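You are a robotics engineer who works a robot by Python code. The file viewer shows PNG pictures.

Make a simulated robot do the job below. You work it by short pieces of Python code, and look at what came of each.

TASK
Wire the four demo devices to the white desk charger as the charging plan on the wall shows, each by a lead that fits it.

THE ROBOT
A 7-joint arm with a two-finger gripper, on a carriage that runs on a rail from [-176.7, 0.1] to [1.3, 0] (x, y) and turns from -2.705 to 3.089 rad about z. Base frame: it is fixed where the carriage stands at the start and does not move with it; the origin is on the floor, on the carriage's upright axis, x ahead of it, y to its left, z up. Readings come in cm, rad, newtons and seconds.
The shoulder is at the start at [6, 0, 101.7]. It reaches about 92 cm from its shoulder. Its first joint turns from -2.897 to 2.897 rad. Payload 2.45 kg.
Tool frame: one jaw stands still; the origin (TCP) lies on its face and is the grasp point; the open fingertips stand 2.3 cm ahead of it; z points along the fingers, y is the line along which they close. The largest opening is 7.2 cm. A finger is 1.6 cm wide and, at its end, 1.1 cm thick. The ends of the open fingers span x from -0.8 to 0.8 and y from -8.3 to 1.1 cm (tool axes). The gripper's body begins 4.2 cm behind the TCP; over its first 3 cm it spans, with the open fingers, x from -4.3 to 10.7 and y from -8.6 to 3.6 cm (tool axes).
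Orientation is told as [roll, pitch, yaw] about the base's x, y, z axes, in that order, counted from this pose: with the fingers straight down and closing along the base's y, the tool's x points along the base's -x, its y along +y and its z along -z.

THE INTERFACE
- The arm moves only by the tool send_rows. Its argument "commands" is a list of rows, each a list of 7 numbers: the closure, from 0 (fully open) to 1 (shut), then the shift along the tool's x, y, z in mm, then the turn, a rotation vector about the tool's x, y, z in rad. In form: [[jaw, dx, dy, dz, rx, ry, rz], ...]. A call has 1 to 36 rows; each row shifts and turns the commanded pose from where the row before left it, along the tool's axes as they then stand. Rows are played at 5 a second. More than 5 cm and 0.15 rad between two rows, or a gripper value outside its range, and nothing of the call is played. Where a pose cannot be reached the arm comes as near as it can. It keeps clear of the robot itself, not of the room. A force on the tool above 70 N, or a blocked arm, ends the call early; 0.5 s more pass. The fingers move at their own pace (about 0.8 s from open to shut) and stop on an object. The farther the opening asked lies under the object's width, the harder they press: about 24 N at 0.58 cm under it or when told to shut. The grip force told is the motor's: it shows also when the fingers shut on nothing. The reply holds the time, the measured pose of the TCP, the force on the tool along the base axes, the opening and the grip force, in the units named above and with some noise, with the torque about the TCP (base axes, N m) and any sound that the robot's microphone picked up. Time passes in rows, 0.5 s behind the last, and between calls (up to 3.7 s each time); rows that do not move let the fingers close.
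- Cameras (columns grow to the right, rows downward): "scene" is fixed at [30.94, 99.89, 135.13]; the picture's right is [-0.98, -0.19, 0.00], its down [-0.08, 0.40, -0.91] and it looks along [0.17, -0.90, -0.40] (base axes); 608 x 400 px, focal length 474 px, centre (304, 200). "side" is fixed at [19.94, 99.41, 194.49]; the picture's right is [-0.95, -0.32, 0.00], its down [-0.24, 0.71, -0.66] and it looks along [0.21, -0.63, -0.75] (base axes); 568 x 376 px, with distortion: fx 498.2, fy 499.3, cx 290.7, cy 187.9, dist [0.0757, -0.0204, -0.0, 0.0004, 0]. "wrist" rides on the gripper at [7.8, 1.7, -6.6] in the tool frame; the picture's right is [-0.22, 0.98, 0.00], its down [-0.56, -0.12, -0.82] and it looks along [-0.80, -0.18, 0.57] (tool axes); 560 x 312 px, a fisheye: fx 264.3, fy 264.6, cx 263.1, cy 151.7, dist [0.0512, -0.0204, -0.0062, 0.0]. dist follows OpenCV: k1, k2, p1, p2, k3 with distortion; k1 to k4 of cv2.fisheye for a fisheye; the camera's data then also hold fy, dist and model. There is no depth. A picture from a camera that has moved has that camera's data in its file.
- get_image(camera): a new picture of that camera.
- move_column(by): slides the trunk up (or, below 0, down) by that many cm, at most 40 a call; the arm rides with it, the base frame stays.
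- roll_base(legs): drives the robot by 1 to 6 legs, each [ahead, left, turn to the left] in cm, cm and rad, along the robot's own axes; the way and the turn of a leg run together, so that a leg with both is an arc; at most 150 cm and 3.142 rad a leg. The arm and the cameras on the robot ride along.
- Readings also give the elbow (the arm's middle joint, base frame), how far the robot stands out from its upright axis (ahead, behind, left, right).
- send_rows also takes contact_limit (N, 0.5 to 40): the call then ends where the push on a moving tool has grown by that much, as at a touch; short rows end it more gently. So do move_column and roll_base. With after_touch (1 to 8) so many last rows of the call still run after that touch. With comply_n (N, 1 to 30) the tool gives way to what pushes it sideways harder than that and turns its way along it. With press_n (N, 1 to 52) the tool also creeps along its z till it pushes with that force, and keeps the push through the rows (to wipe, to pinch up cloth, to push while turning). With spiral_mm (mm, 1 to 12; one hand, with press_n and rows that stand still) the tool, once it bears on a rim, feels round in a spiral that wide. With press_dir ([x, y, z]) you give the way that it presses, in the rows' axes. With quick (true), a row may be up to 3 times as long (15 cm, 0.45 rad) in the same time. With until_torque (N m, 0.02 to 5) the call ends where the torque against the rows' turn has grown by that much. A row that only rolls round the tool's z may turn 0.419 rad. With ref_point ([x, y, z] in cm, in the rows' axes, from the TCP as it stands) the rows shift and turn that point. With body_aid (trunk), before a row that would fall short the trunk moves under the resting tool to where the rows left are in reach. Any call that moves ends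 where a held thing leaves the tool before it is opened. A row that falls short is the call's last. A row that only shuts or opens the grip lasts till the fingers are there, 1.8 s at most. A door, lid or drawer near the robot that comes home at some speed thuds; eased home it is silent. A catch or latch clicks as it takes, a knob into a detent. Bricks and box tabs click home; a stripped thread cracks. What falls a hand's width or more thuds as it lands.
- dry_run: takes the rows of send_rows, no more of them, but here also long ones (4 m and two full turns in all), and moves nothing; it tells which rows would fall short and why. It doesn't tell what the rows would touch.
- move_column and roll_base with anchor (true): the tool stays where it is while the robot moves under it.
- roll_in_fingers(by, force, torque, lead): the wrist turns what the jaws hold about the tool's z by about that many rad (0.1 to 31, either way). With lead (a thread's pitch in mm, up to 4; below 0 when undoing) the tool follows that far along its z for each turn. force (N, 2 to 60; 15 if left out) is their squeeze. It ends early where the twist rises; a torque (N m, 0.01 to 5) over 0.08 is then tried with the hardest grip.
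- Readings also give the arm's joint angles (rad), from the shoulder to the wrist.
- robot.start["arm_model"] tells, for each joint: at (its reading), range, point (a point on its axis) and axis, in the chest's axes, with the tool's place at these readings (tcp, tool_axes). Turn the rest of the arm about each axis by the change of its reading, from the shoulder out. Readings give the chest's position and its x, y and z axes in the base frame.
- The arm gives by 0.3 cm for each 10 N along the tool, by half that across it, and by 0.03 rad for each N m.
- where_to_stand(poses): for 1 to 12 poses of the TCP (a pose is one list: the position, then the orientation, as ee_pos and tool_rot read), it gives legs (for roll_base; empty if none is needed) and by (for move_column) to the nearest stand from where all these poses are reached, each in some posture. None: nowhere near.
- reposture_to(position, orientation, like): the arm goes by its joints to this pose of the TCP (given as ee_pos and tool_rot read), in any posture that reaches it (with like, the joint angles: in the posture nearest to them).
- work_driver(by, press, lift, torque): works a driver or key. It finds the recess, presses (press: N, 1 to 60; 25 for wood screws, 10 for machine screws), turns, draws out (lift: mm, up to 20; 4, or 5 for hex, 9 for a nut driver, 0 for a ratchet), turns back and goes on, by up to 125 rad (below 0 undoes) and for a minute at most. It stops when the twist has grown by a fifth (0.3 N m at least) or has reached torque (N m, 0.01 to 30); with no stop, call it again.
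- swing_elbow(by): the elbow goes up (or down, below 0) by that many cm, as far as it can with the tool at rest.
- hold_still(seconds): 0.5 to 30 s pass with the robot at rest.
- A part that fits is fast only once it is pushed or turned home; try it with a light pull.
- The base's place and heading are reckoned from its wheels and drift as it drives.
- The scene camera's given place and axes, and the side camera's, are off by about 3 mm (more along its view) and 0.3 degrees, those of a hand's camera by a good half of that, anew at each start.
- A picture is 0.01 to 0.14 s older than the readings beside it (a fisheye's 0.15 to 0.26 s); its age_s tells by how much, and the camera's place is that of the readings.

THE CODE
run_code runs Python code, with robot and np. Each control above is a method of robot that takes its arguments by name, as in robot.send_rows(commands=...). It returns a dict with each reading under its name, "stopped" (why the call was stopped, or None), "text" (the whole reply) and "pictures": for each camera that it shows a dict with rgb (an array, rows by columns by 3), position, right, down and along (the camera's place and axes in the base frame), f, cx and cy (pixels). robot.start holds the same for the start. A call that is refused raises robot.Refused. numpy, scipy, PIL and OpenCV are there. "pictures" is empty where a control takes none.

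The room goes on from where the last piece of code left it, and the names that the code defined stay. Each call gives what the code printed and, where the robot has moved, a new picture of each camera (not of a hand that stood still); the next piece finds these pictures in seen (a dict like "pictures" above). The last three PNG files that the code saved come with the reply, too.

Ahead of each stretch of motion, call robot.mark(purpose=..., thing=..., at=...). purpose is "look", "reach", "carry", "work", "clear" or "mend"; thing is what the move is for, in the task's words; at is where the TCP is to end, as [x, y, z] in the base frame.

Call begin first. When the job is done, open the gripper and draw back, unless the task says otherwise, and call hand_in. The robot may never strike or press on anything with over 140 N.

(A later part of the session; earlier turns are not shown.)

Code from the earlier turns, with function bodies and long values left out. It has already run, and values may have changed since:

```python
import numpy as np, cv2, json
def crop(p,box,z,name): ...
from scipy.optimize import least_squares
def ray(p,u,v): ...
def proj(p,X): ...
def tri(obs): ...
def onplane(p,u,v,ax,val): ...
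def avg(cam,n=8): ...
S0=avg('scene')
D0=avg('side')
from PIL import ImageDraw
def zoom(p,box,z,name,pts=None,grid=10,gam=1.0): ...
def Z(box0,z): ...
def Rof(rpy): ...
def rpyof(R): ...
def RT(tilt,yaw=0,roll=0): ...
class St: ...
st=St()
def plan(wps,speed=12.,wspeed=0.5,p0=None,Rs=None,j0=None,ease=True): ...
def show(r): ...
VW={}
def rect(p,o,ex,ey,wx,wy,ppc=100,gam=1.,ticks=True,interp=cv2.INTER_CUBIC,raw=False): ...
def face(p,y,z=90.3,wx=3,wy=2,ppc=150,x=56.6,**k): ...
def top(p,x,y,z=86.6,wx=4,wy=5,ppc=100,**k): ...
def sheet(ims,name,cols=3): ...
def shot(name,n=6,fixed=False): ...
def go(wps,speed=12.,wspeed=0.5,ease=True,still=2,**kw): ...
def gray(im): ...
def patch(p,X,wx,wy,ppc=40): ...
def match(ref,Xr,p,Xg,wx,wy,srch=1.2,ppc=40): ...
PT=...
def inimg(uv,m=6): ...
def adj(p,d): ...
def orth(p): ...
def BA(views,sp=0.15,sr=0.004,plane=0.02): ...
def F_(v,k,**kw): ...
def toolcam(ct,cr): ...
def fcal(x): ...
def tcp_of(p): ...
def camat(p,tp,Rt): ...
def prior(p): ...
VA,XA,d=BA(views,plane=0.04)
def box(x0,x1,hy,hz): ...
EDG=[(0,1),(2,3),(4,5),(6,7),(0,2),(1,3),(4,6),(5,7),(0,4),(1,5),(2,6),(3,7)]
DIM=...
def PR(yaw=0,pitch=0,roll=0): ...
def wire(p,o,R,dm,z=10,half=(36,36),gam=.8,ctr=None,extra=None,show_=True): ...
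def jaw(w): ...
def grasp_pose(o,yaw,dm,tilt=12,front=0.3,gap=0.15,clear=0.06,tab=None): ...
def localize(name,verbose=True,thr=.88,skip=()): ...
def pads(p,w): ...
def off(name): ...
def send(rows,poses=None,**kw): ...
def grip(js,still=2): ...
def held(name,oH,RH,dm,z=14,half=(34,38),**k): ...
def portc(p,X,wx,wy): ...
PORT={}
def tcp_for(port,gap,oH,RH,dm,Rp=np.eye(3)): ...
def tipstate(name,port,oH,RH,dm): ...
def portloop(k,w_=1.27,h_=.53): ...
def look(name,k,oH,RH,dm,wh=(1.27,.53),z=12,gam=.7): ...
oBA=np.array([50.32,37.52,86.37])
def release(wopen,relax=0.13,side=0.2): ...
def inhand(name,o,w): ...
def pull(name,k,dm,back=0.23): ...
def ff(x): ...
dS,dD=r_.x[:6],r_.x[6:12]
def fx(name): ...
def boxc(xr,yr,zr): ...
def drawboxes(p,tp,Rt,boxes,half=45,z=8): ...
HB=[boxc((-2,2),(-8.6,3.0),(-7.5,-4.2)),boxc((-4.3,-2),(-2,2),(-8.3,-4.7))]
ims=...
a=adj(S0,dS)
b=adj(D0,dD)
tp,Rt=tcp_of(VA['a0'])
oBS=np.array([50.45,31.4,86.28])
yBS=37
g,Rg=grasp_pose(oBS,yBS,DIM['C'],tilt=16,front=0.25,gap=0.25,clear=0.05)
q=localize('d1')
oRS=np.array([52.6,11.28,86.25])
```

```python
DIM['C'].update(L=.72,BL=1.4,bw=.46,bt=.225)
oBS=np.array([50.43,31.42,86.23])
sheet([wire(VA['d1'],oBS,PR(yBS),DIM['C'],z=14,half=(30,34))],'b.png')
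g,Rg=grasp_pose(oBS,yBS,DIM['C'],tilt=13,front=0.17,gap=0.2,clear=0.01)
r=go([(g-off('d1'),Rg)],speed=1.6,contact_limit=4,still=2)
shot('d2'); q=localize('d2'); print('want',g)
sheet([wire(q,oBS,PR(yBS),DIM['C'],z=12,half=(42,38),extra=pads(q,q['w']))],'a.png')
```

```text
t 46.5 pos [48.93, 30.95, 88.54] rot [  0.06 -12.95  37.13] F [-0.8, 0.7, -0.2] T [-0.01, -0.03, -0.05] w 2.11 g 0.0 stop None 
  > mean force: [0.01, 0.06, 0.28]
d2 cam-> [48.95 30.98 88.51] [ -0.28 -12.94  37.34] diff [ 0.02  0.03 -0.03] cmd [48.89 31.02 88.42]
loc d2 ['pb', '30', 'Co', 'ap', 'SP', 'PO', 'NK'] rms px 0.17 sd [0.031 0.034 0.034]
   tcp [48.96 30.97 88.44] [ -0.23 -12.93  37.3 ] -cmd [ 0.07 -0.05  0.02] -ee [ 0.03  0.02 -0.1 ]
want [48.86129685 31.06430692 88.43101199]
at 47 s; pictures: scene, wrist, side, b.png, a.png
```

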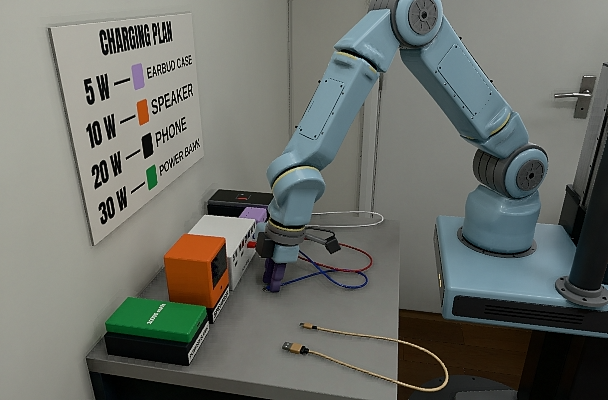

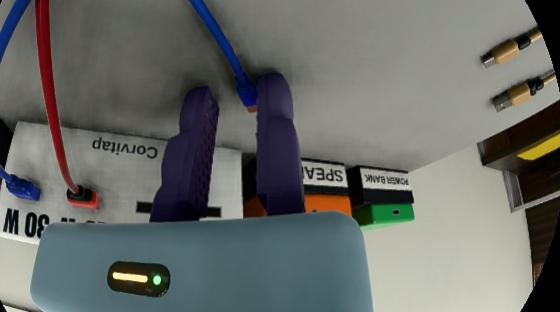

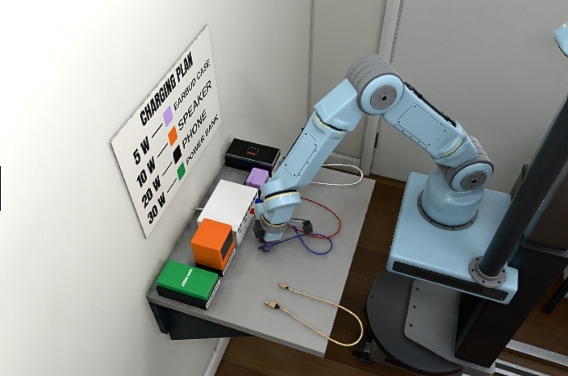

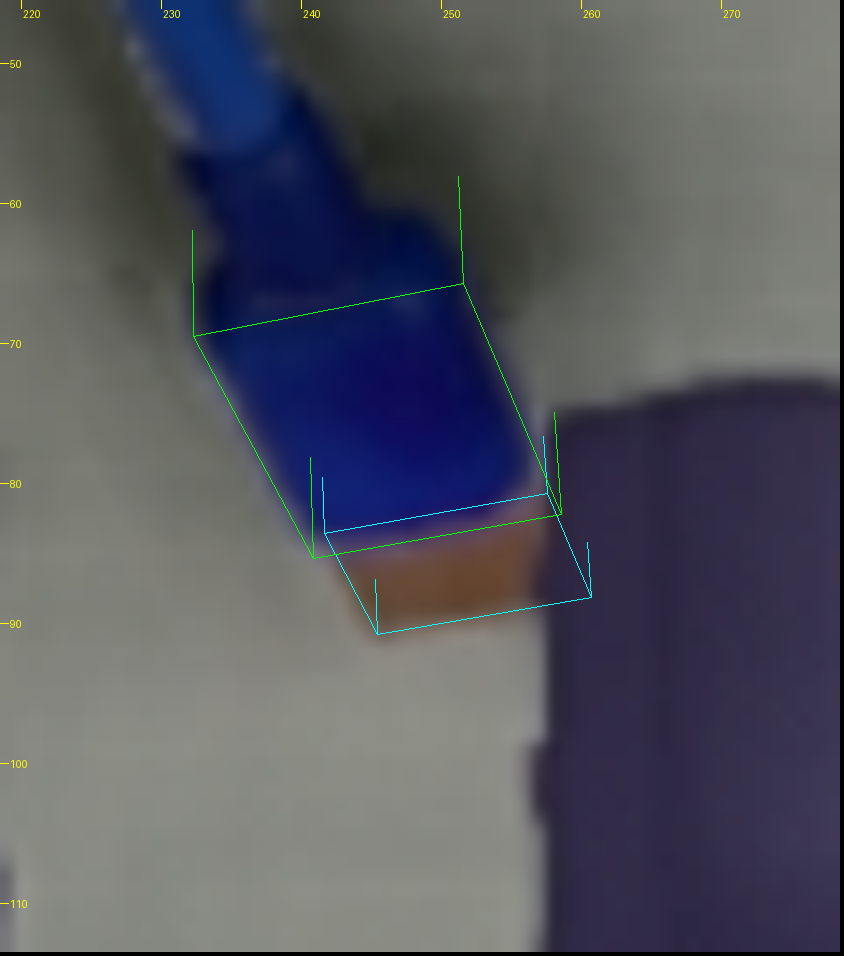

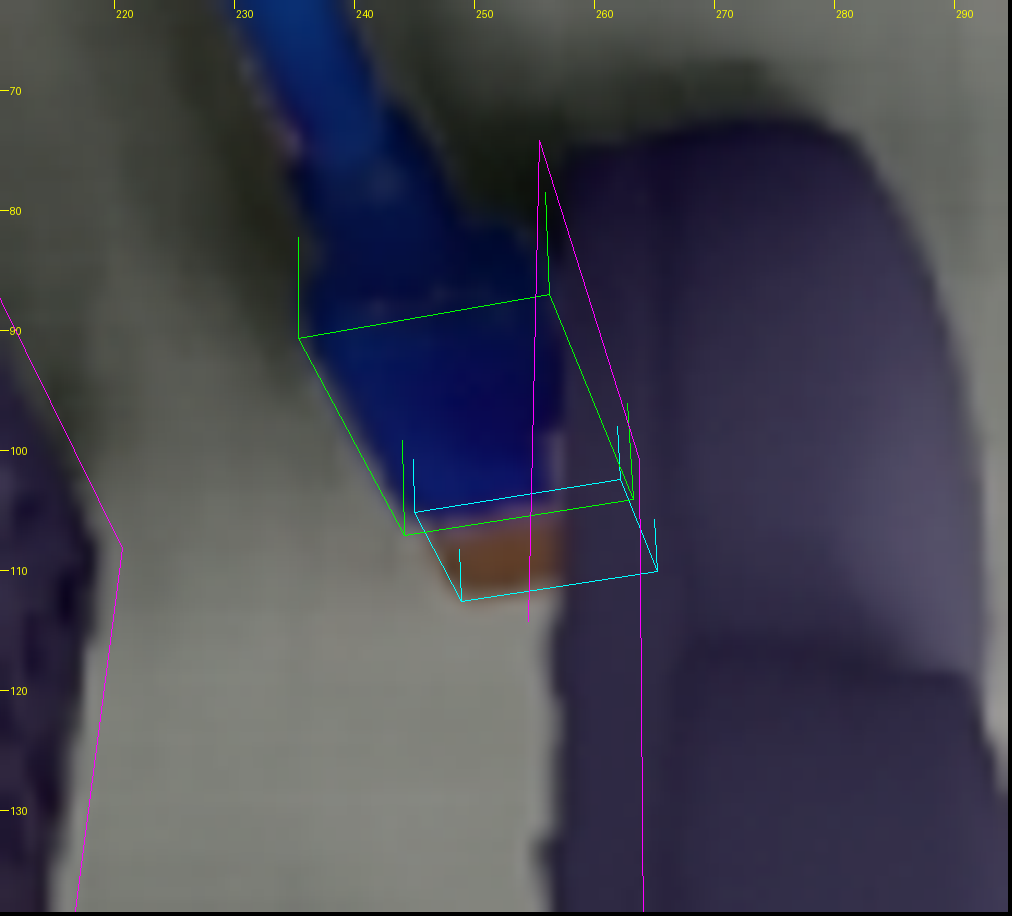

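```python
r=grip([jaw(1.05),1.0],still=1)
shot('d3'); q=localize('d3')
oH,RH=inhand('d3',oBS,r['gripper_width']); print(oH)
sheet([held('d3',oH,RH,DIM['C'],z=16,half=(22,30)),held('d3',oH,RH,DIM['C'],z=16,half=(22,30),show_=False,gam=.6)],'a.png')
```

```text
t 47.7 pos [48.93, 30.94, 88.54] rot [  0.06 -12.95  37.13] F [-0.2, -0.7, 0.3] T [0.0, -0.03, 0.02] w 0.86 g 23.7 stop None 
  > mean force: [0.1, -0.01, 0.02]
d3 cam-> [48.95 30.97 88.51] [ -0.28 -12.94  37.34] diff [ 0.02  0.03 -0.03] cmd [48.89 31.02 88.42]
loc d3 ['p10', 'pb', '30', 'Co', 'ap', 'SP', 'PO', 'NK'] rms px 0.16 sd [0.03  0.03  0.033]
   tcp [48.96 30.97 88.43] [ -0.22 -12.93  37.3 ] -cmd [ 0.07 -0.05  0.01] -ee [ 0.03  0.03 -0.11]
[-0.91437071 -0.43        2.46910893]
at 48 s; pictures: scene, wrist, side, a.png
```

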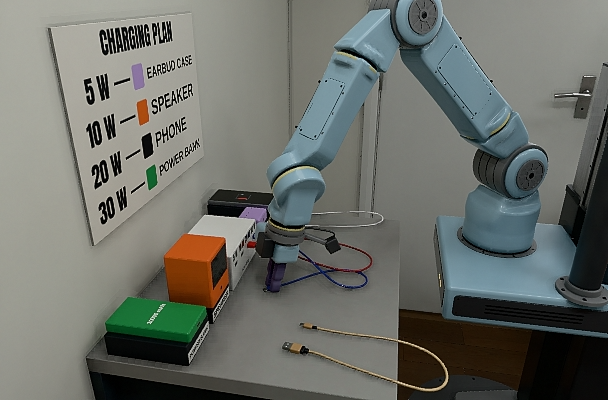

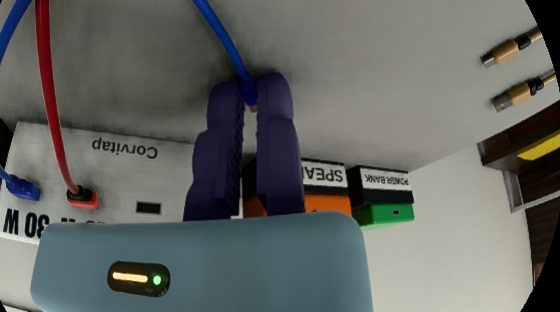

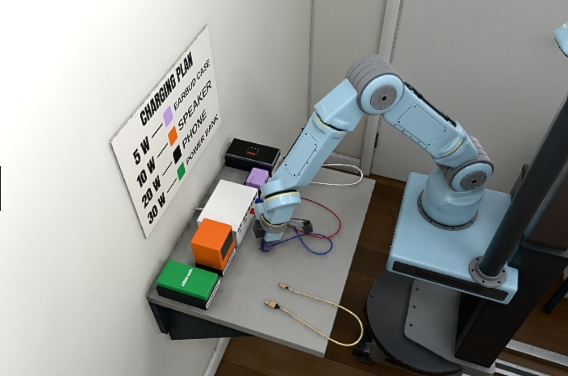

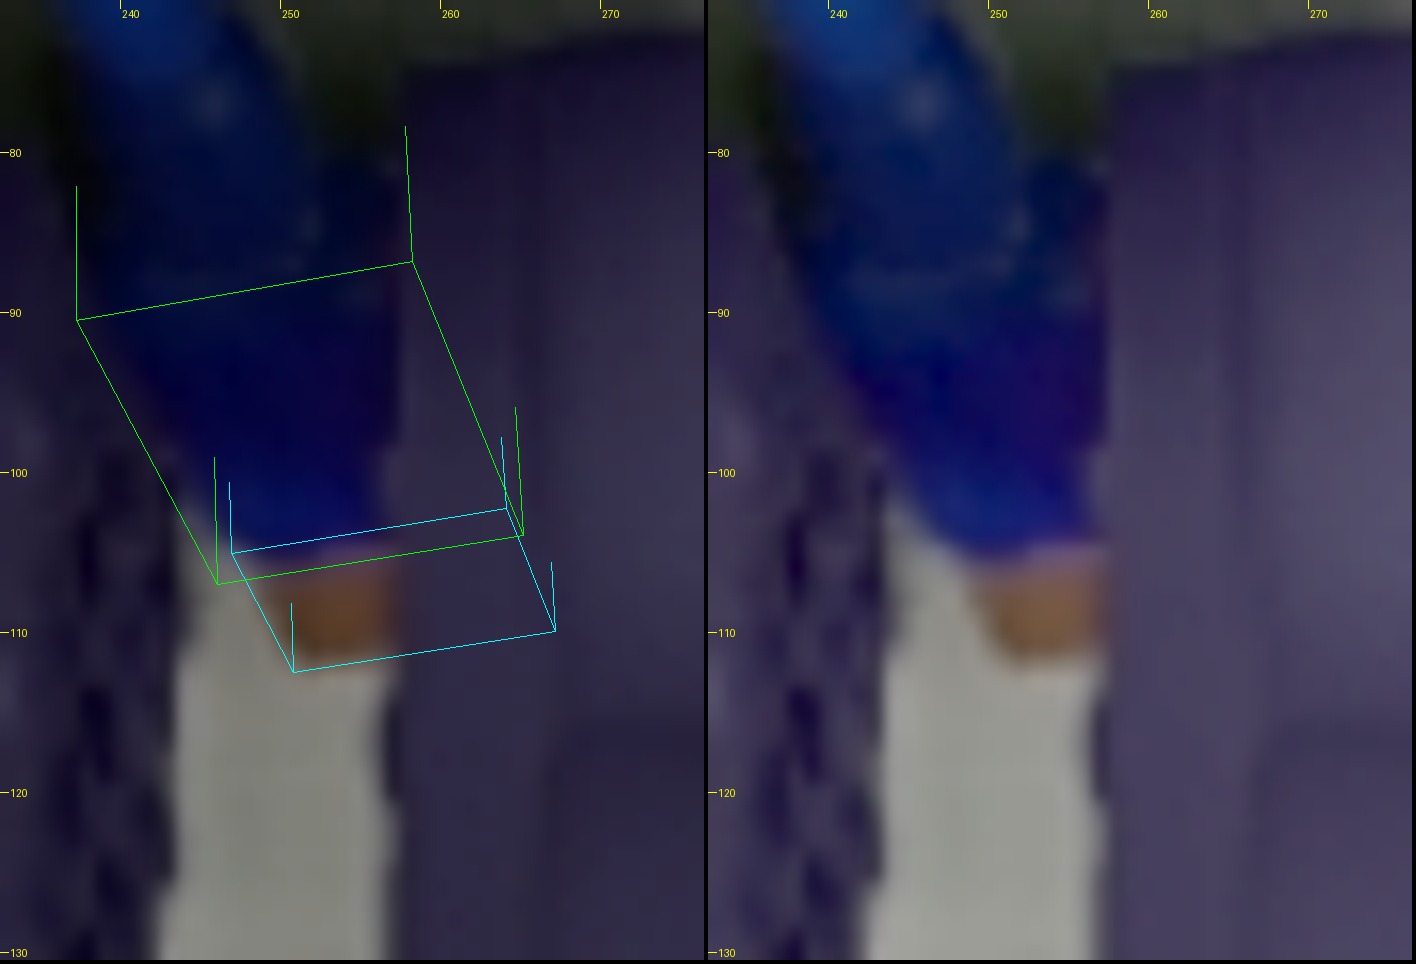

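```python
PORT['pb']=np.array([56.224,47.855,90.435])
t_,R_=tcp_for(PORT['pb']+[0,0.04,0.02],0.45,oH,RH,DIM['C']); print(t_,np.degrees(rpyof(R_)))
robot.mark(purpose='carry',thing='small plug of the blue lead to the power bank',at=list(t_))
r=go([(st.p+[0.1,0.5,2.0],None),(np.array([49.8,38,92.8]),RT(13,30)),(np.array([51.2,46,93.0]),RT(13,10)),(t_+[-0.9,0,0.05],R_),(t_,R_)],speed=8)
shot('d4',fixed=True); q=localize('d4'); e=look('d4','pb',oH,RH,DIM['C'],wh=(.9,.32))
```

```text
[53.61051701 48.33469227 92.65511369] [-2.24986966e-01 -1.29349484e+01 -1.85366703e-14]
t 51.6 pos [53.46, 48.25, 92.86] rot [  0.06 -12.78  -0.11] F [0.5, -0.7, 0.6] T [-0.04, 0.0, 0.02] w 0.86 g 24.2 stop None 
  > mean force: [-0.13, -0.28, 0.19]
d4 cam-> [53.77 48.24 92.73] [ 1.00e-02 -1.29e+01 -4.00e-02] diff [ 0.31 -0.01 -0.13] cmd [53.61 48.33 92.66]
loc d4 ['p10', 'p5', 'spk', '10', '5', 'SP', 'AK', 'ER'] rms px 0.34 sd [0.075 0.064 0.062]
   tcp [53.7  48.18 92.57] [ -0.04 -12.78   0.2 ] -cmd [ 0.09 -0.16 -0.09] -ee [ 0.24 -0.07 -0.29]
tip - port [-0.365 -0.103 -0.074] plug rpy [0.18 0.16 0.24]
at 52 s; pictures: scene, wrist, side, a.png
```

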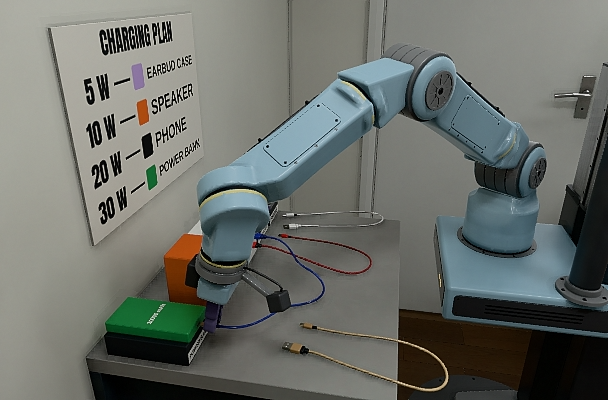

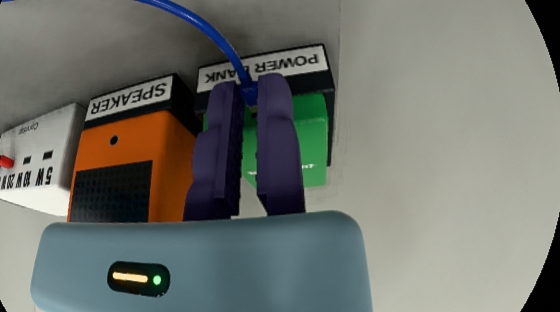

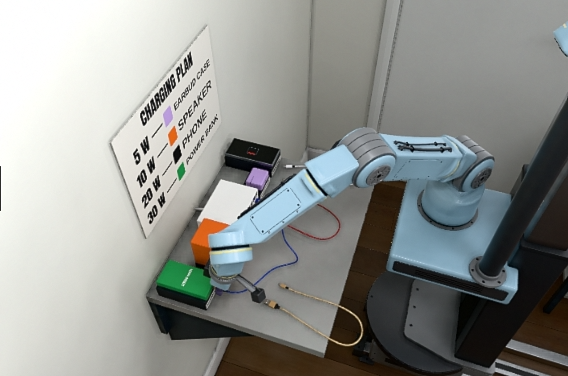

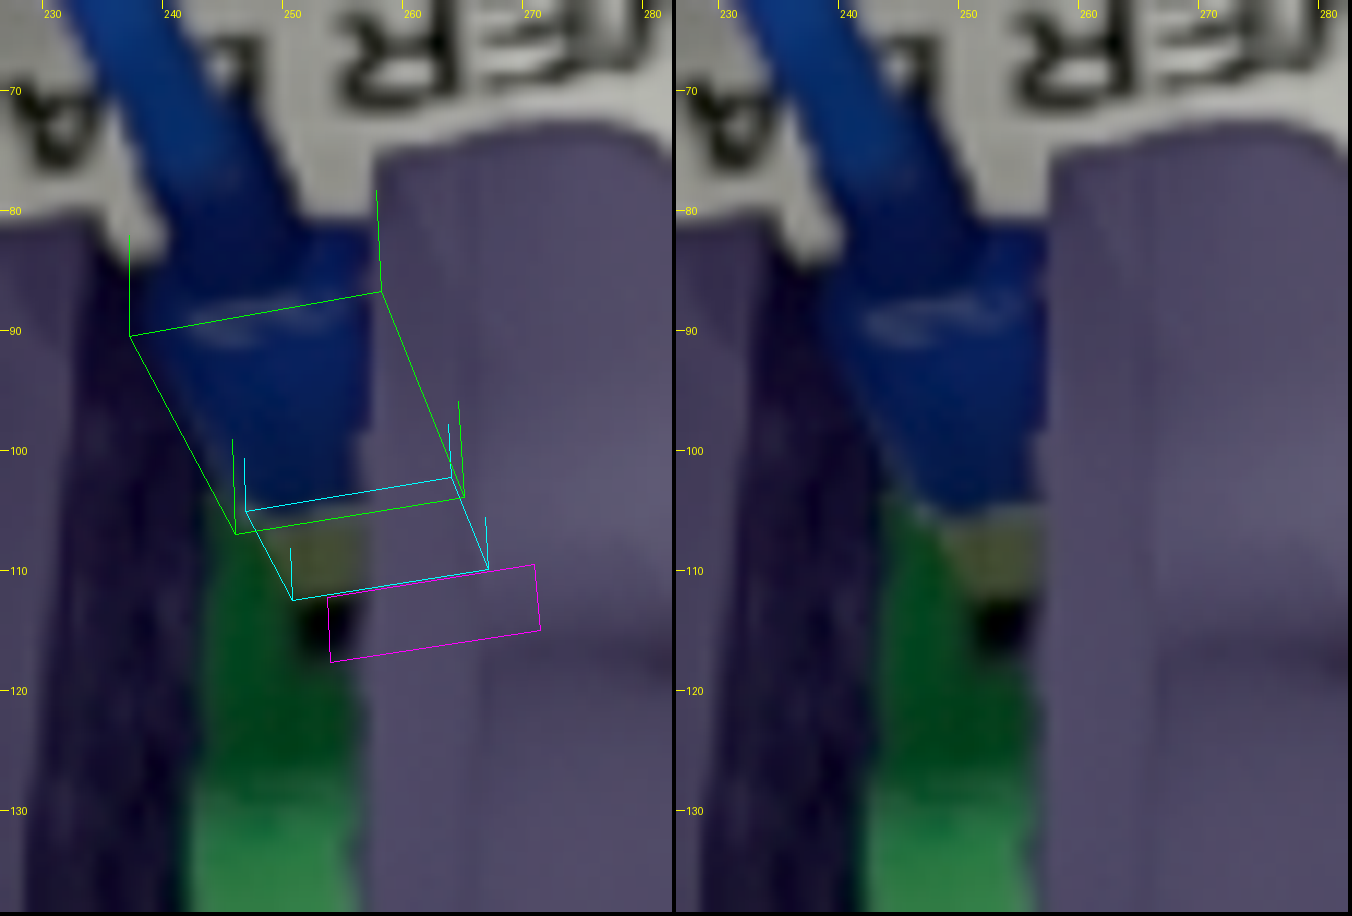

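```python
sheet([face(VA[v],46,z=88.8,x=56.3,wx=14,wy=6,ppc=50,gam=.7) for v in['c1','c2','d4','d1']],'a.png',2)
```

```text
at 52 s; pictures: a.png
```

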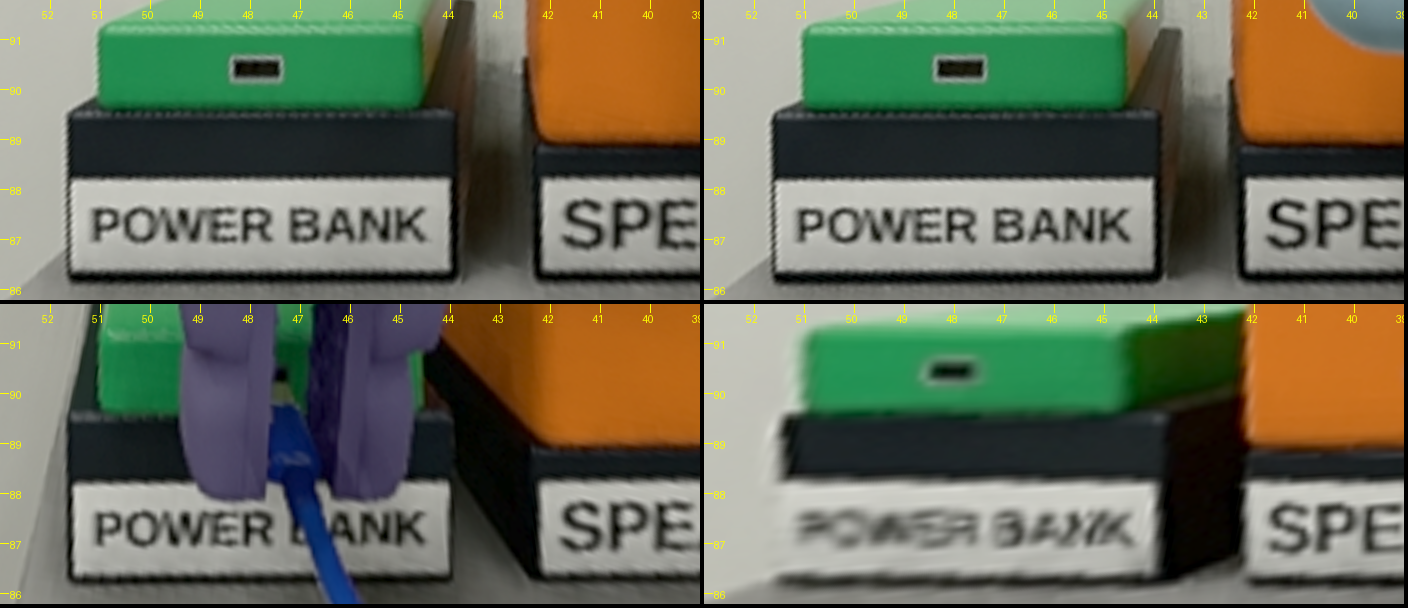

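```python
def addpatch(k,ref,y,z,wx,wy,x=56.3):
    PT[k]=(ref,y,z,wx,wy); XA[k]=np.array([x,y,z])
addpatch('PO','c1',50.35,87.25,1.9,1.0); addpatch('NK','c1',45.1,87.25,1.5,1.0); addpatch('WE','c1',48.5,87.25,1.8,1.0)
addpatch('pbL','c1',50.85,89.75,.8,.7); addpatch('lbR','c1',44.15,88.2,.5,.6); addpatch('lbL','c1',51.3,88.2,.5,.6)
addpatch('pb','c1',47.85,90.44,1.6,.85,x=56.224)
def gather(vn,thr=.88):
    q=VA[vn]; o={}
    for k,v in PT.items():
        if v[0]==vn: o[k]=proj(q,XA[k]); continue
        c4=XA[k]+np.array([(0,a*v[3]/2,b*v[4]/2) for a in(-1,1) for b in(-1,1)])
        if not all(inimg(u,2) for u in proj(q,c4)): continue
        if np.linalg.norm(q['position']-XA[k])>27 : continue
        X,c=match(VA[v[0]],XA[k],q,XA[k],v[3],v[4],srch=.3)
        if c>thr: o[k]=proj(q,X)
    return o
def BA2(vs):
    names=list(PT); nv=len(vs); OB={v:gather(v) for v in vs}; base={v:(prior(VW[v]) if v[0]!='a' else VW[v]) for v in vs}
    idx={v:[names.index(k) for k in OB[v]] for v in vs}; uv={v:np.array(list(OB[v].values())) for v in vs}
    def f(x):
        d=x[:6*nv].reshape(nv,6);X=x[6*nv:-1].reshape(-1,3);R=[]
        for i,v in enumerate(vs): R+=[((proj(adj(base[v],d[i]),X[idx[v]])-uv[v])/.2).ravel(),d[i,:3]/.1,d[i,3:]/.002]
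        R.append((X[:,0]-x[-1])/.06); return np.concatenate(R)
    r=least_squares(f,np.r_[np.zeros(6*nv),np.array([XA[k] for k in names]).ravel(),56.28],loss='soft_l1')
    d=r.x[:6*nv].reshape(nv,6);X=r.x[6*nv:-1].reshape(-1,3); print('rms',np.sqrt(np.mean(r.fun**2)),{v:len(OB[v]) for v in vs})
    return {v:adj(base[v],d[i]) for i,v in enumerate(vs)},dict(zip(names,X)),OB
vs=['a1','a2','a3','a4','b1','b3','b5','b7','c1','c2','c3','c4','d1','d2','d4']
VA2,XA2,OB=BA2(vs); print(list(OB['d4']))
for k in XA: print(k,XA2[k].round(2),(XA2[k]-XA[k]).round(2))
for v in vs: print(v,(VA2[v]['position']-VA[v]['position']).round(2),end=' ')
```

```text
rms 0.4786110129689377 {'a1': 10, 'a2': 15, 'a3': 15, 'a4': 13, 'b1': 15, 'b3': 13, 'b5': 15, 'b7': 17, 'c1': 8, 'c2': 8, 'c3': 17, 'c4': 14, 'd1': 9, 'd2': 7, 'd4': 13}
['p10', 'p5', 'spk', '10', '5', 'SP', 'AK', 'ER', 'PO', 'NK', 'WE', 'lbR', 'lbL']
phone [56.18  2.95 90.48] [ 0.   -0.01  0.02]
ear [56.21 12.35 90.47] [-0.02  0.    0.03]
p30 [56.22 19.98 90.48] [0.   0.01 0.03]
p20 [56.22 23.57 90.46] [-0.    0.    0.03]
p10 [56.22 27.19 90.47] [-0.02 -0.    0.04]
p5 [56.22 30.79 90.48] [-0.03 -0.02  0.04]
spk [56.2  38.36 90.47] [0.02 0.02 0.03]
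pb [56.19 47.89 90.49] [-0.03  0.04  0.05]
PH [56.4   4.86 87.29] [0.   0.   0.01]
ON [56.4   2.42 87.29] [-0.    0.    0.01]
EA [56.42 14.75 87.3 ] [0.   0.01 0.02]
UD [56.42 12.6  87.3 ] [0.02 0.02 0.  ]
SE [56.41  9.75 87.3 ] [ 0.03  0.02 -0.  ]
30 [56.25 20.77 92.12] [-0.01  0.    0.03]
30W [56.25 19.01 92.12] [0.   0.01 0.03]
20 [56.25 24.46 92.12] [-0.    0.    0.02]
10 [56.26 27.94 92.13] [ 0.   -0.    0.03]
5 [56.26 31.51 92.14] [ 0.   -0.    0.03]
Co [56.27 26.6  87.08] [-0.02 -0.    0.05]
ap [56.27 24.09 87.09] [-0.    0.    0.04]
SP [56.41 40.82 87.27] [ 0.1   0.06 -0.01]
AK [56.42 38.19 87.25] [ 0.09  0.04 -0.01]
ER [56.43 35.94 87.24] [ 0.09  0.03 -0.01]
PO [56.35 50.41 87.28] [0.05 0.06 0.03]
NK [56.4  45.17 87.24] [ 0.1   0.07 -0.01]
WE [56.37 48.57 87.27] [0.07 0.07 0.02]
pbL [56.34 50.9  89.76] [0.04 0.05 0.01]
lbR [56.41 44.21 88.2 ] [ 0.11  0.06 -0.  ]
lbL [56.32 51.33 88.24] [0.02 0.03 0.04]
a1 [-0.03 -0.    0.01] a2 [-0.    0.01  0.03] a3 [0.02 0.02 0.02] a4 [-0.03 -0.03 -0.  ] b1 [0.01 0.02 0.02] b3 [0.01 0.02 0.02] b5 [0.02 0.01 0.01] b7 [0.01 0.01 0.01] c1 [0.04 0.09 0.02] c2 [0.01 0.04 0.03] c3 [0.01 0.02 0.01] c4 [0.01 0.01 0.01] d1 [ 0.01 -0.01  0.02] d2 [ 0.02 -0.01  0.03] d4 [-0.01  0.13  0.06]
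at 52 s; pictures: none, as the robot has not moved
```

```python
VA.update(VA2); XA=XA2
for k in list(PT)[:8]:
    v=PT[k]; PORT[k],w_,h_=portc(VA[v[0]],XA[k],v[3]-.2,v[4]-.15); print(k,PORT[k].round(3),round(w_,3),round(h_,3))
e=look('d4','pb',oH,RH,DIM['C'],wh=(.9,.32),gam=.55)
for n,k,o,R,dm in[('c4','p30',np.array([-1.09384729,-0.73,2.39754486]),inhand('c2',oBA,1.46)[1],DIM['A'])]: tipstate(n,PORT[k],o,R,dm)
```

```text
phone [56.18   2.941 90.475] 0.855 0.275
ear [56.212 12.438 90.467] 0.8 0.276
p30 [56.225 20.037 90.464] 1.353 0.591
p20 [56.224 23.635 90.466] 1.36 0.596
p10 [56.223 27.237 90.467] 1.357 0.59
p5 [56.222 30.841 90.467] 1.351 0.59
spk [56.204 38.428 90.471] 0.61 0.581
pb [56.192 47.876 90.487] 0.865 0.297
tip - port [-0.343 -0.01  -0.056] plug rpy [0.2  0.09 0.12]
tip - port [1.15  0.048 0.021] plug rpy [-0.25  0.52 -0.18]
at 52 s; pictures: a.png
```

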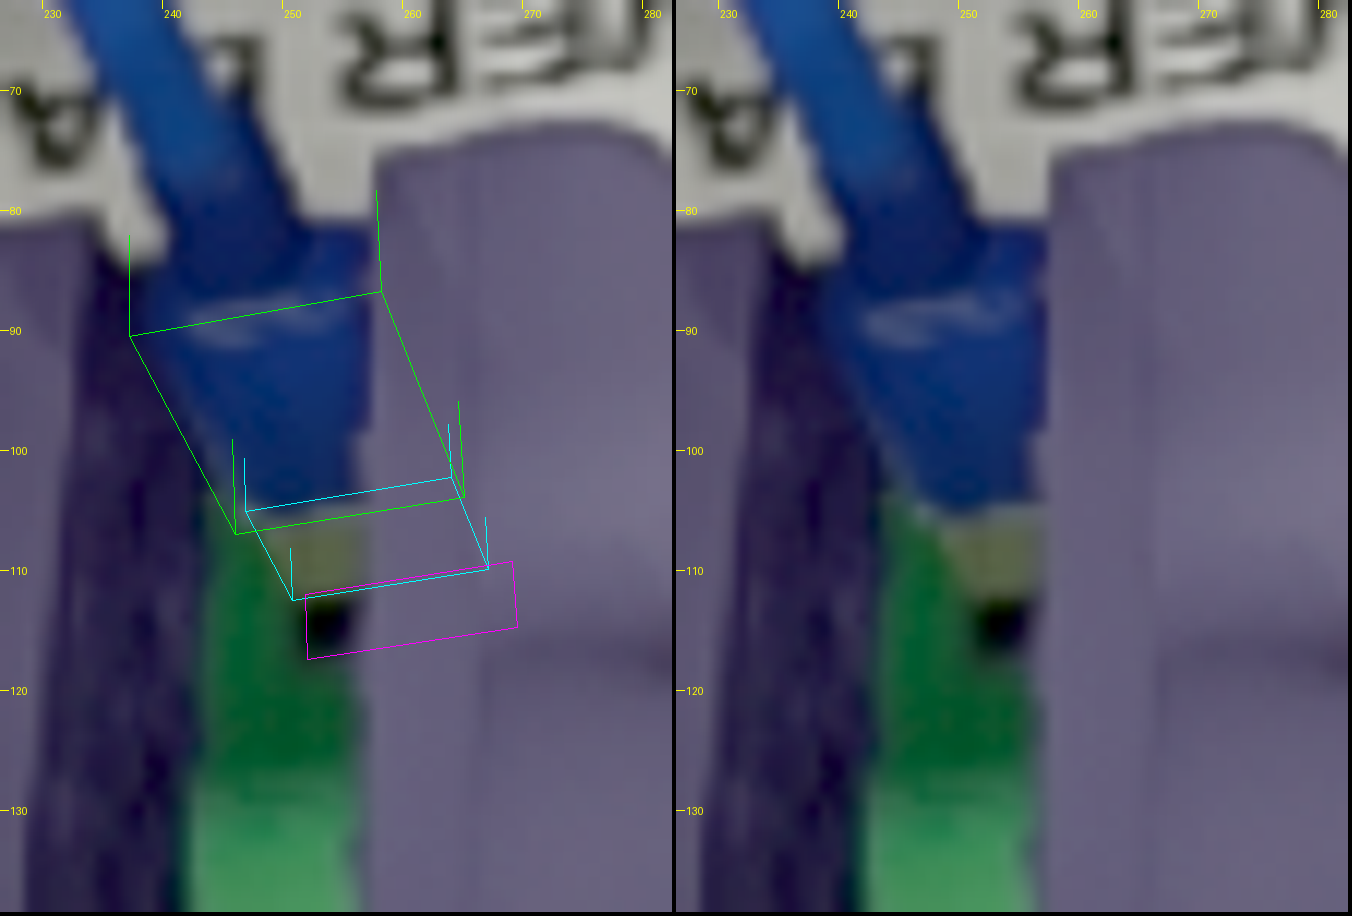

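```python
TAB=86.025
robot.mark(purpose='work',thing='press the small blue plug into the power bank',at=list(st.p+[1.0,0,0.05]))
r=go([(st.p+[0.25,0.025,0.05],None)],speed=0.6,ease=False,contact_limit=4)
shot('d5'); q=localize('d5'); e=look('d5','pb',oH,RH,DIM['C'],wh=(.9,.32),gam=.55)
```

```text
t 52.8 pos [53.71, 48.52, 92.78] rot [  0.06 -12.78  -0.11] F [-0.3, -0.5, 0.6] T [0.01, 0.0, -0.02] w 0.86 g 23.7 stop None 
  > mean force: [0.13, 0.06, 0.0]
d5 cam-> [53.87 48.27 92.78] [  0.13 -12.89  -0.02] diff [ 0.16 -0.25  0.  ] cmd [53.86 48.36 92.71]
loc d5 ['p10', 'p5', 'spk', '10', '5', 'SP', 'AK', 'ER', 'PO', 'NK', 'WE', 'lbR', 'lbL'] rms px 0.13 sd [0.034 0.027 0.035]
   tcp [53.81 48.29 92.7 ] [  0.02 -12.86   0.08] -cmd [-0.06 -0.07 -0.01] -ee [ 0.1  -0.23 -0.08]
tip - port [-0.225 -0.016  0.004] plug rpy [0.24 0.08 0.13]
at 53 s; pictures: scene, wrist, side, a.png
```

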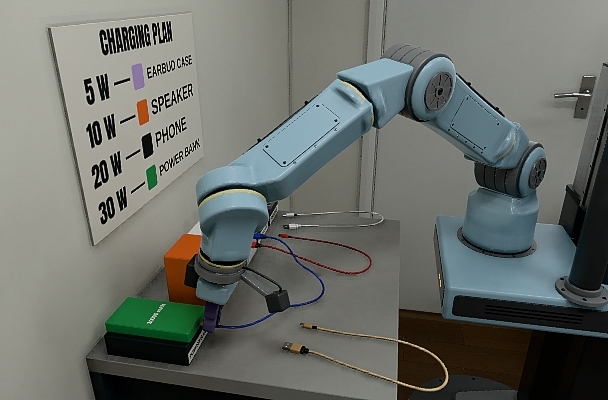

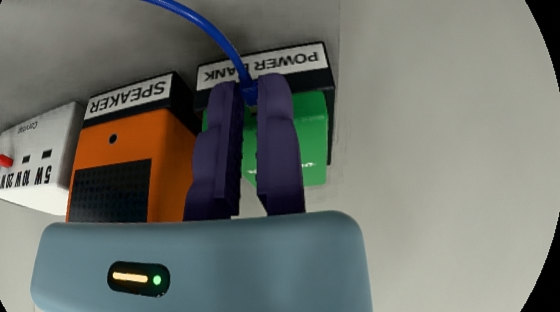

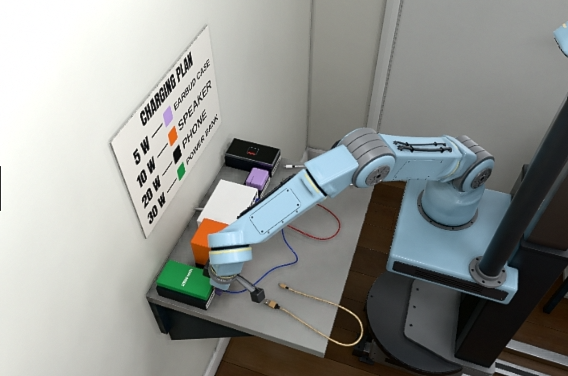

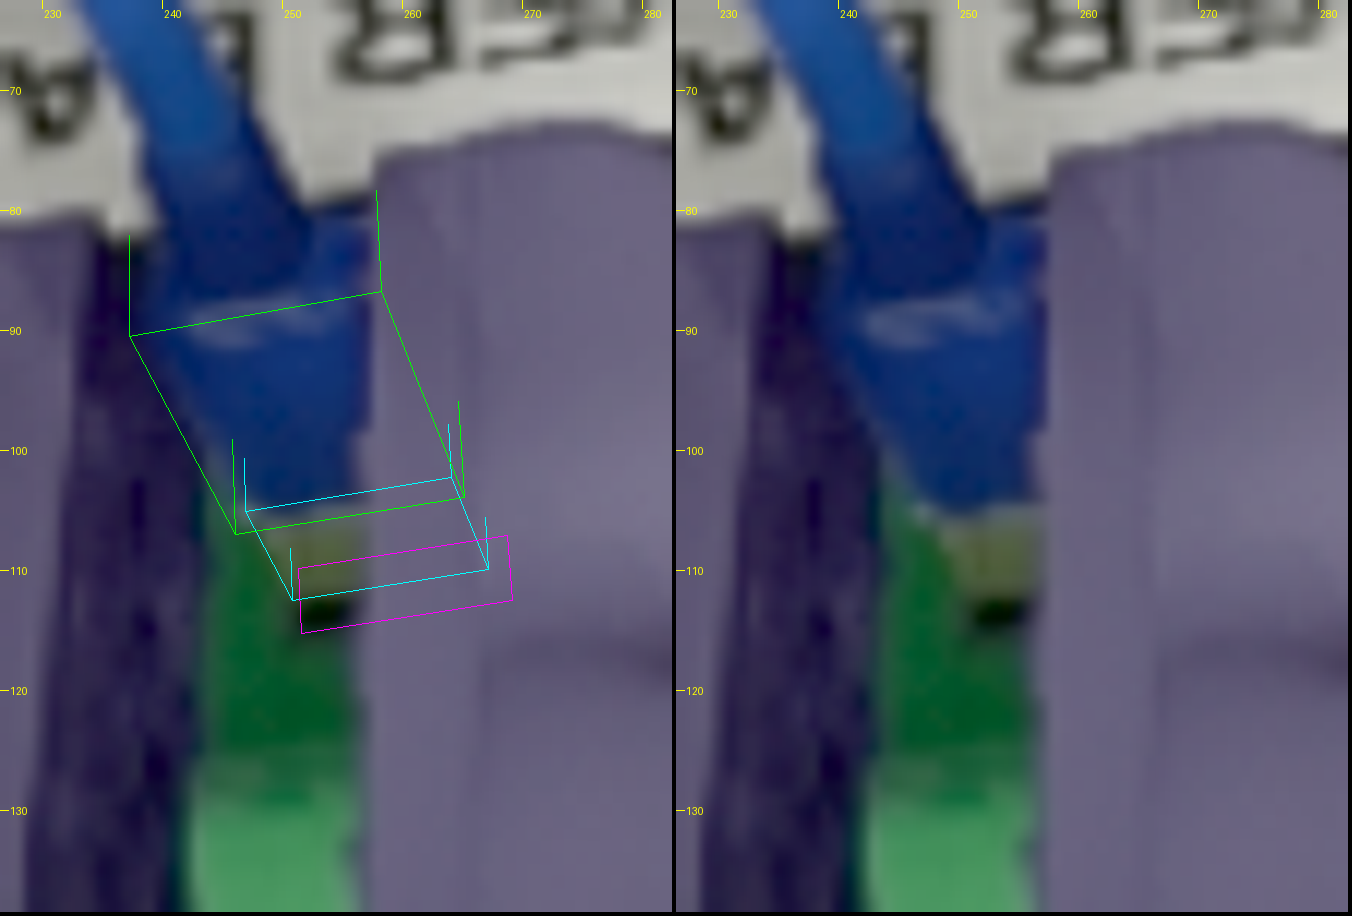

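```python
r=go([(st.p+[1.3,0.02,0.0],None)],speed=0.7,ease=False,contact_limit=15)
shot('d6',n=4); q=localize('d6'); e=look('d6','pb',oH,RH,DIM['C'],wh=(.9,.32),gam=.55)
```

```text
t 55.4 pos [54.69, 48.43, 92.67] rot [  0.   -12.38  -0.23] F [-9.6, -3.5, 0.1] T [-0.04, 0.19, -0.07] w 0.86 g 23.9 stop None 
  > mean force: [-9.66, -2.52, -0.31]
  > heard: snap
d6 cam-> [54.9  48.38 92.72] [ -0.05 -12.24  -0.11] diff [ 0.21 -0.05  0.05] cmd [55.16 48.38 92.71]
loc d6 ['p10', 'p5', 'spk', '10', '5', 'SP', 'AK', 'ER', 'PO', 'NK', 'WE', 'lbR', 'lbL'] rms px 0.09 sd [0.03  0.023 0.031]
   tcp [54.82 48.34 92.64] [ -0.12 -12.2   -0.05] -cmd [-0.34 -0.04 -0.06] -ee [ 0.13 -0.09 -0.03]
tip - port [ 0.763  0.028 -0.071] plug rpy [ 0.1   0.73 -0.03]
at 55 s; pictures: scene, wrist, side, a.png
```

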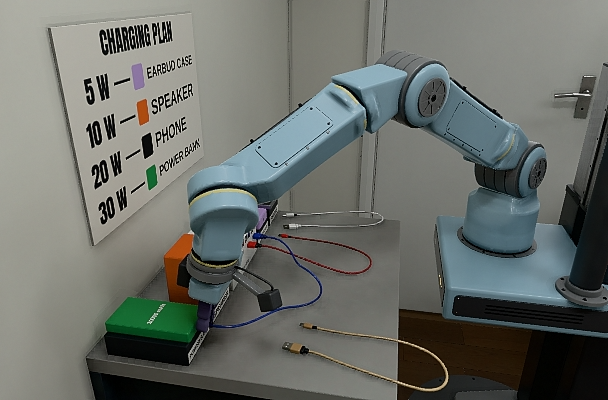

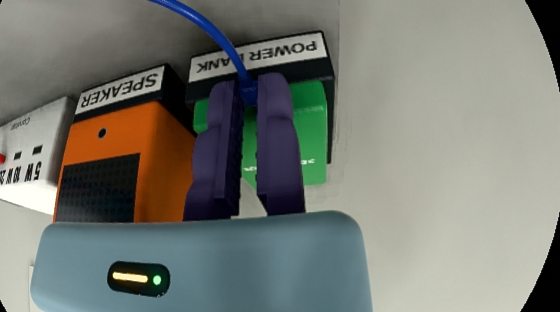

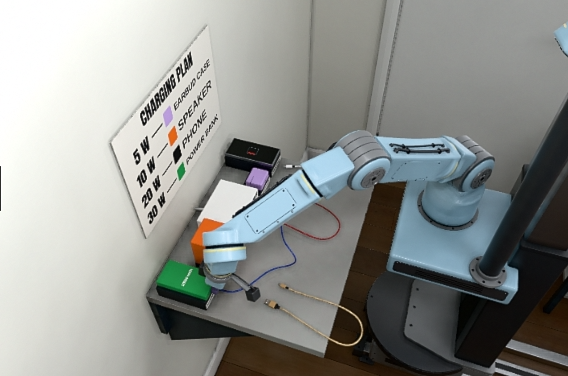

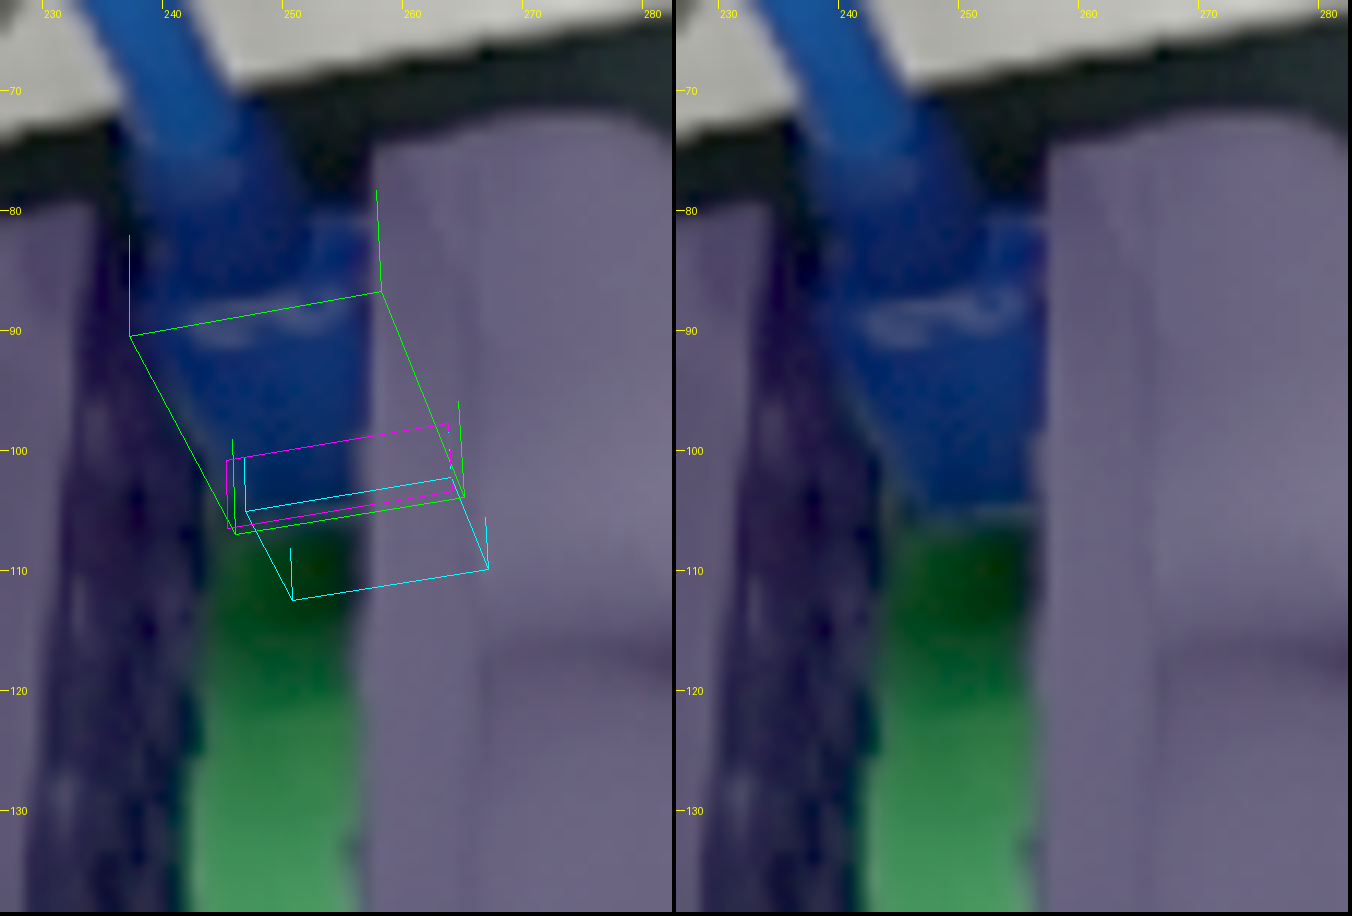

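```python
robot.mark(purpose='work',thing='light pull on the small blue plug',at=list(tcp_of(q)[0]-[0.1,0,0]))
tp=tcp_of(VA['d6'])[0]
r=go([(np.array([tp[0]-0.2,st.p[1]-0.03,st.p[2]]),None)],speed=1.5,ease=False)
shot('d7',n=3,fixed=True); localize('d7',verbose=False); tipstate('d7',PORT['pb'],oH,RH,DIM['C'])
oWA=np.array([52.03,6.98,86.39]); yWA=18
sheet([wire(VA[v],oWA,PR(yWA),DIM['A'],z=8,half=(28,30)) for v in['a1','a2','b3','c3']],'a.png',4)
```

```text
t 56.3 pos [54.66, 48.42, 92.64] rot [ -0.23 -12.95   0.06] F [2.0, 1.6, -0.9] T [0.02, -0.03, 0.05] w 0.86 g 23.7 stop None 
  > mean force: [2.09, 0.96, -1.13]
d7 cam-> [54.84 48.28 92.66] [ -0.26 -13.07   0.26] diff [ 0.18 -0.14  0.02] cmd [54.62 48.35 92.71]
tip - port [ 0.751  0.025 -0.062] plug rpy [-0.03 -0.12  0.29]
at 56 s; pictures: scene, wrist, side, a.png
```

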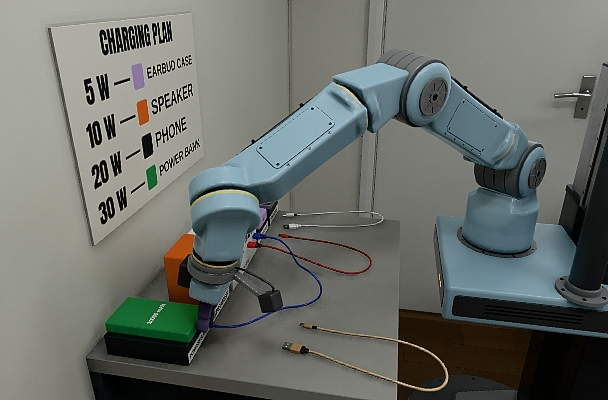

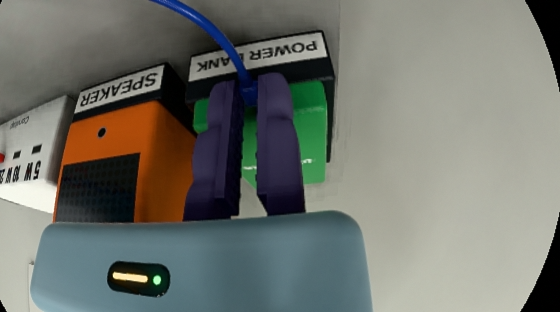

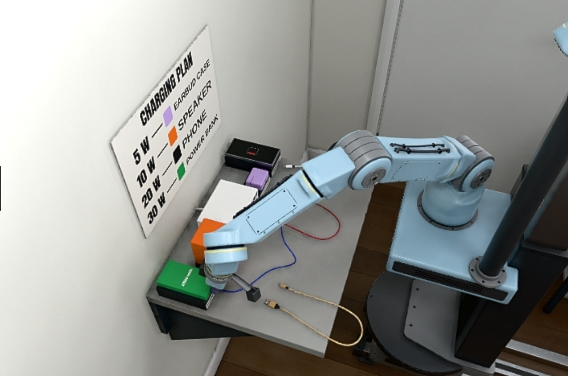

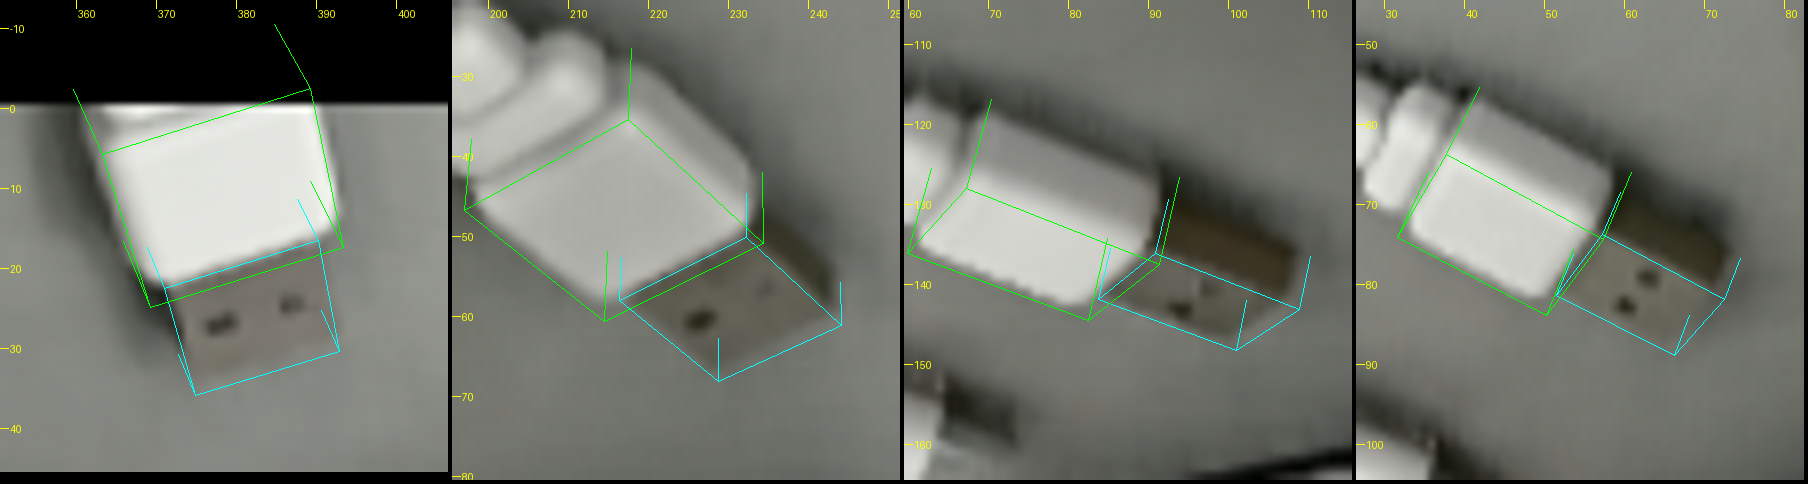

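```python
robot.mark(purpose='clear',thing='small plug of the blue lead',at=list(st.p+[-0.8,0.2,1.8]))
r=release(1.6,relax=0.08)
oWA=np.array([51.96,6.96,86.39]); yWA=18
g,Rg=grasp_pose(oWA,yWA,DIM['A'],gap=0.25)
robot.mark(purpose='reach',thing='USB-A plug of the white lead',at=list(g))
r=go([(st.p+[-0.9,0.0,1.7],None),(np.array([50.5,44,95.3]),RT(13,1)),(np.array([49.5,20,95.0]),RT(12,12),jaw(2.3)),(g+[-0.2,1.8,3.2],Rg),(g+[-0.15,0,1.3],Rg,jaw(2.3))],speed=13)
shot('e1',fixed=True); q=localize('e1')
sheet([wire(q,oWA,PR(yWA),DIM['A'],z=10,half=(50,45),extra=pads(q,q['w']))],'a.png')
```

```text
t 57.5 pos [54.81, 48.5, 92.74] rot [ -0.34 -12.95   0.06] F [-0.9, -0.7, -0.5] T [0.02, 0.0, 0.04] w 1.63 g 0.0 stop None 
t 62.5 pos [49.98, 7.38, 89.66] rot [  0.06 -12.38  17.93] F [-0.7, 0.6, 0.3] T [-0.02, 0.0, -0.01] w 2.25 g 0.0 stop None 
  > mean force: [0.08, -0.45, -0.32]
e1 cam-> [50.06  7.34 89.65] [  0.11 -12.09  18.12] diff [ 0.08 -0.04 -0.01] cmd [50.02  7.43 89.8 ]
loc e1 ['ear', 'p5', 'spk', 'EA', 'UD', '30', '30W', '20', '10', '5', 'Co', 'ap', 'lbR'] rms px 0.09 sd [0.046 0.023 0.035]
   tcp [50.1   7.39 89.71] [  0.06 -12.09  18.15] -cmd [ 0.08 -0.04 -0.09] -ee [0.12 0.01 0.05]
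at 63 s; pictures: scene, wrist, side, a.png
```

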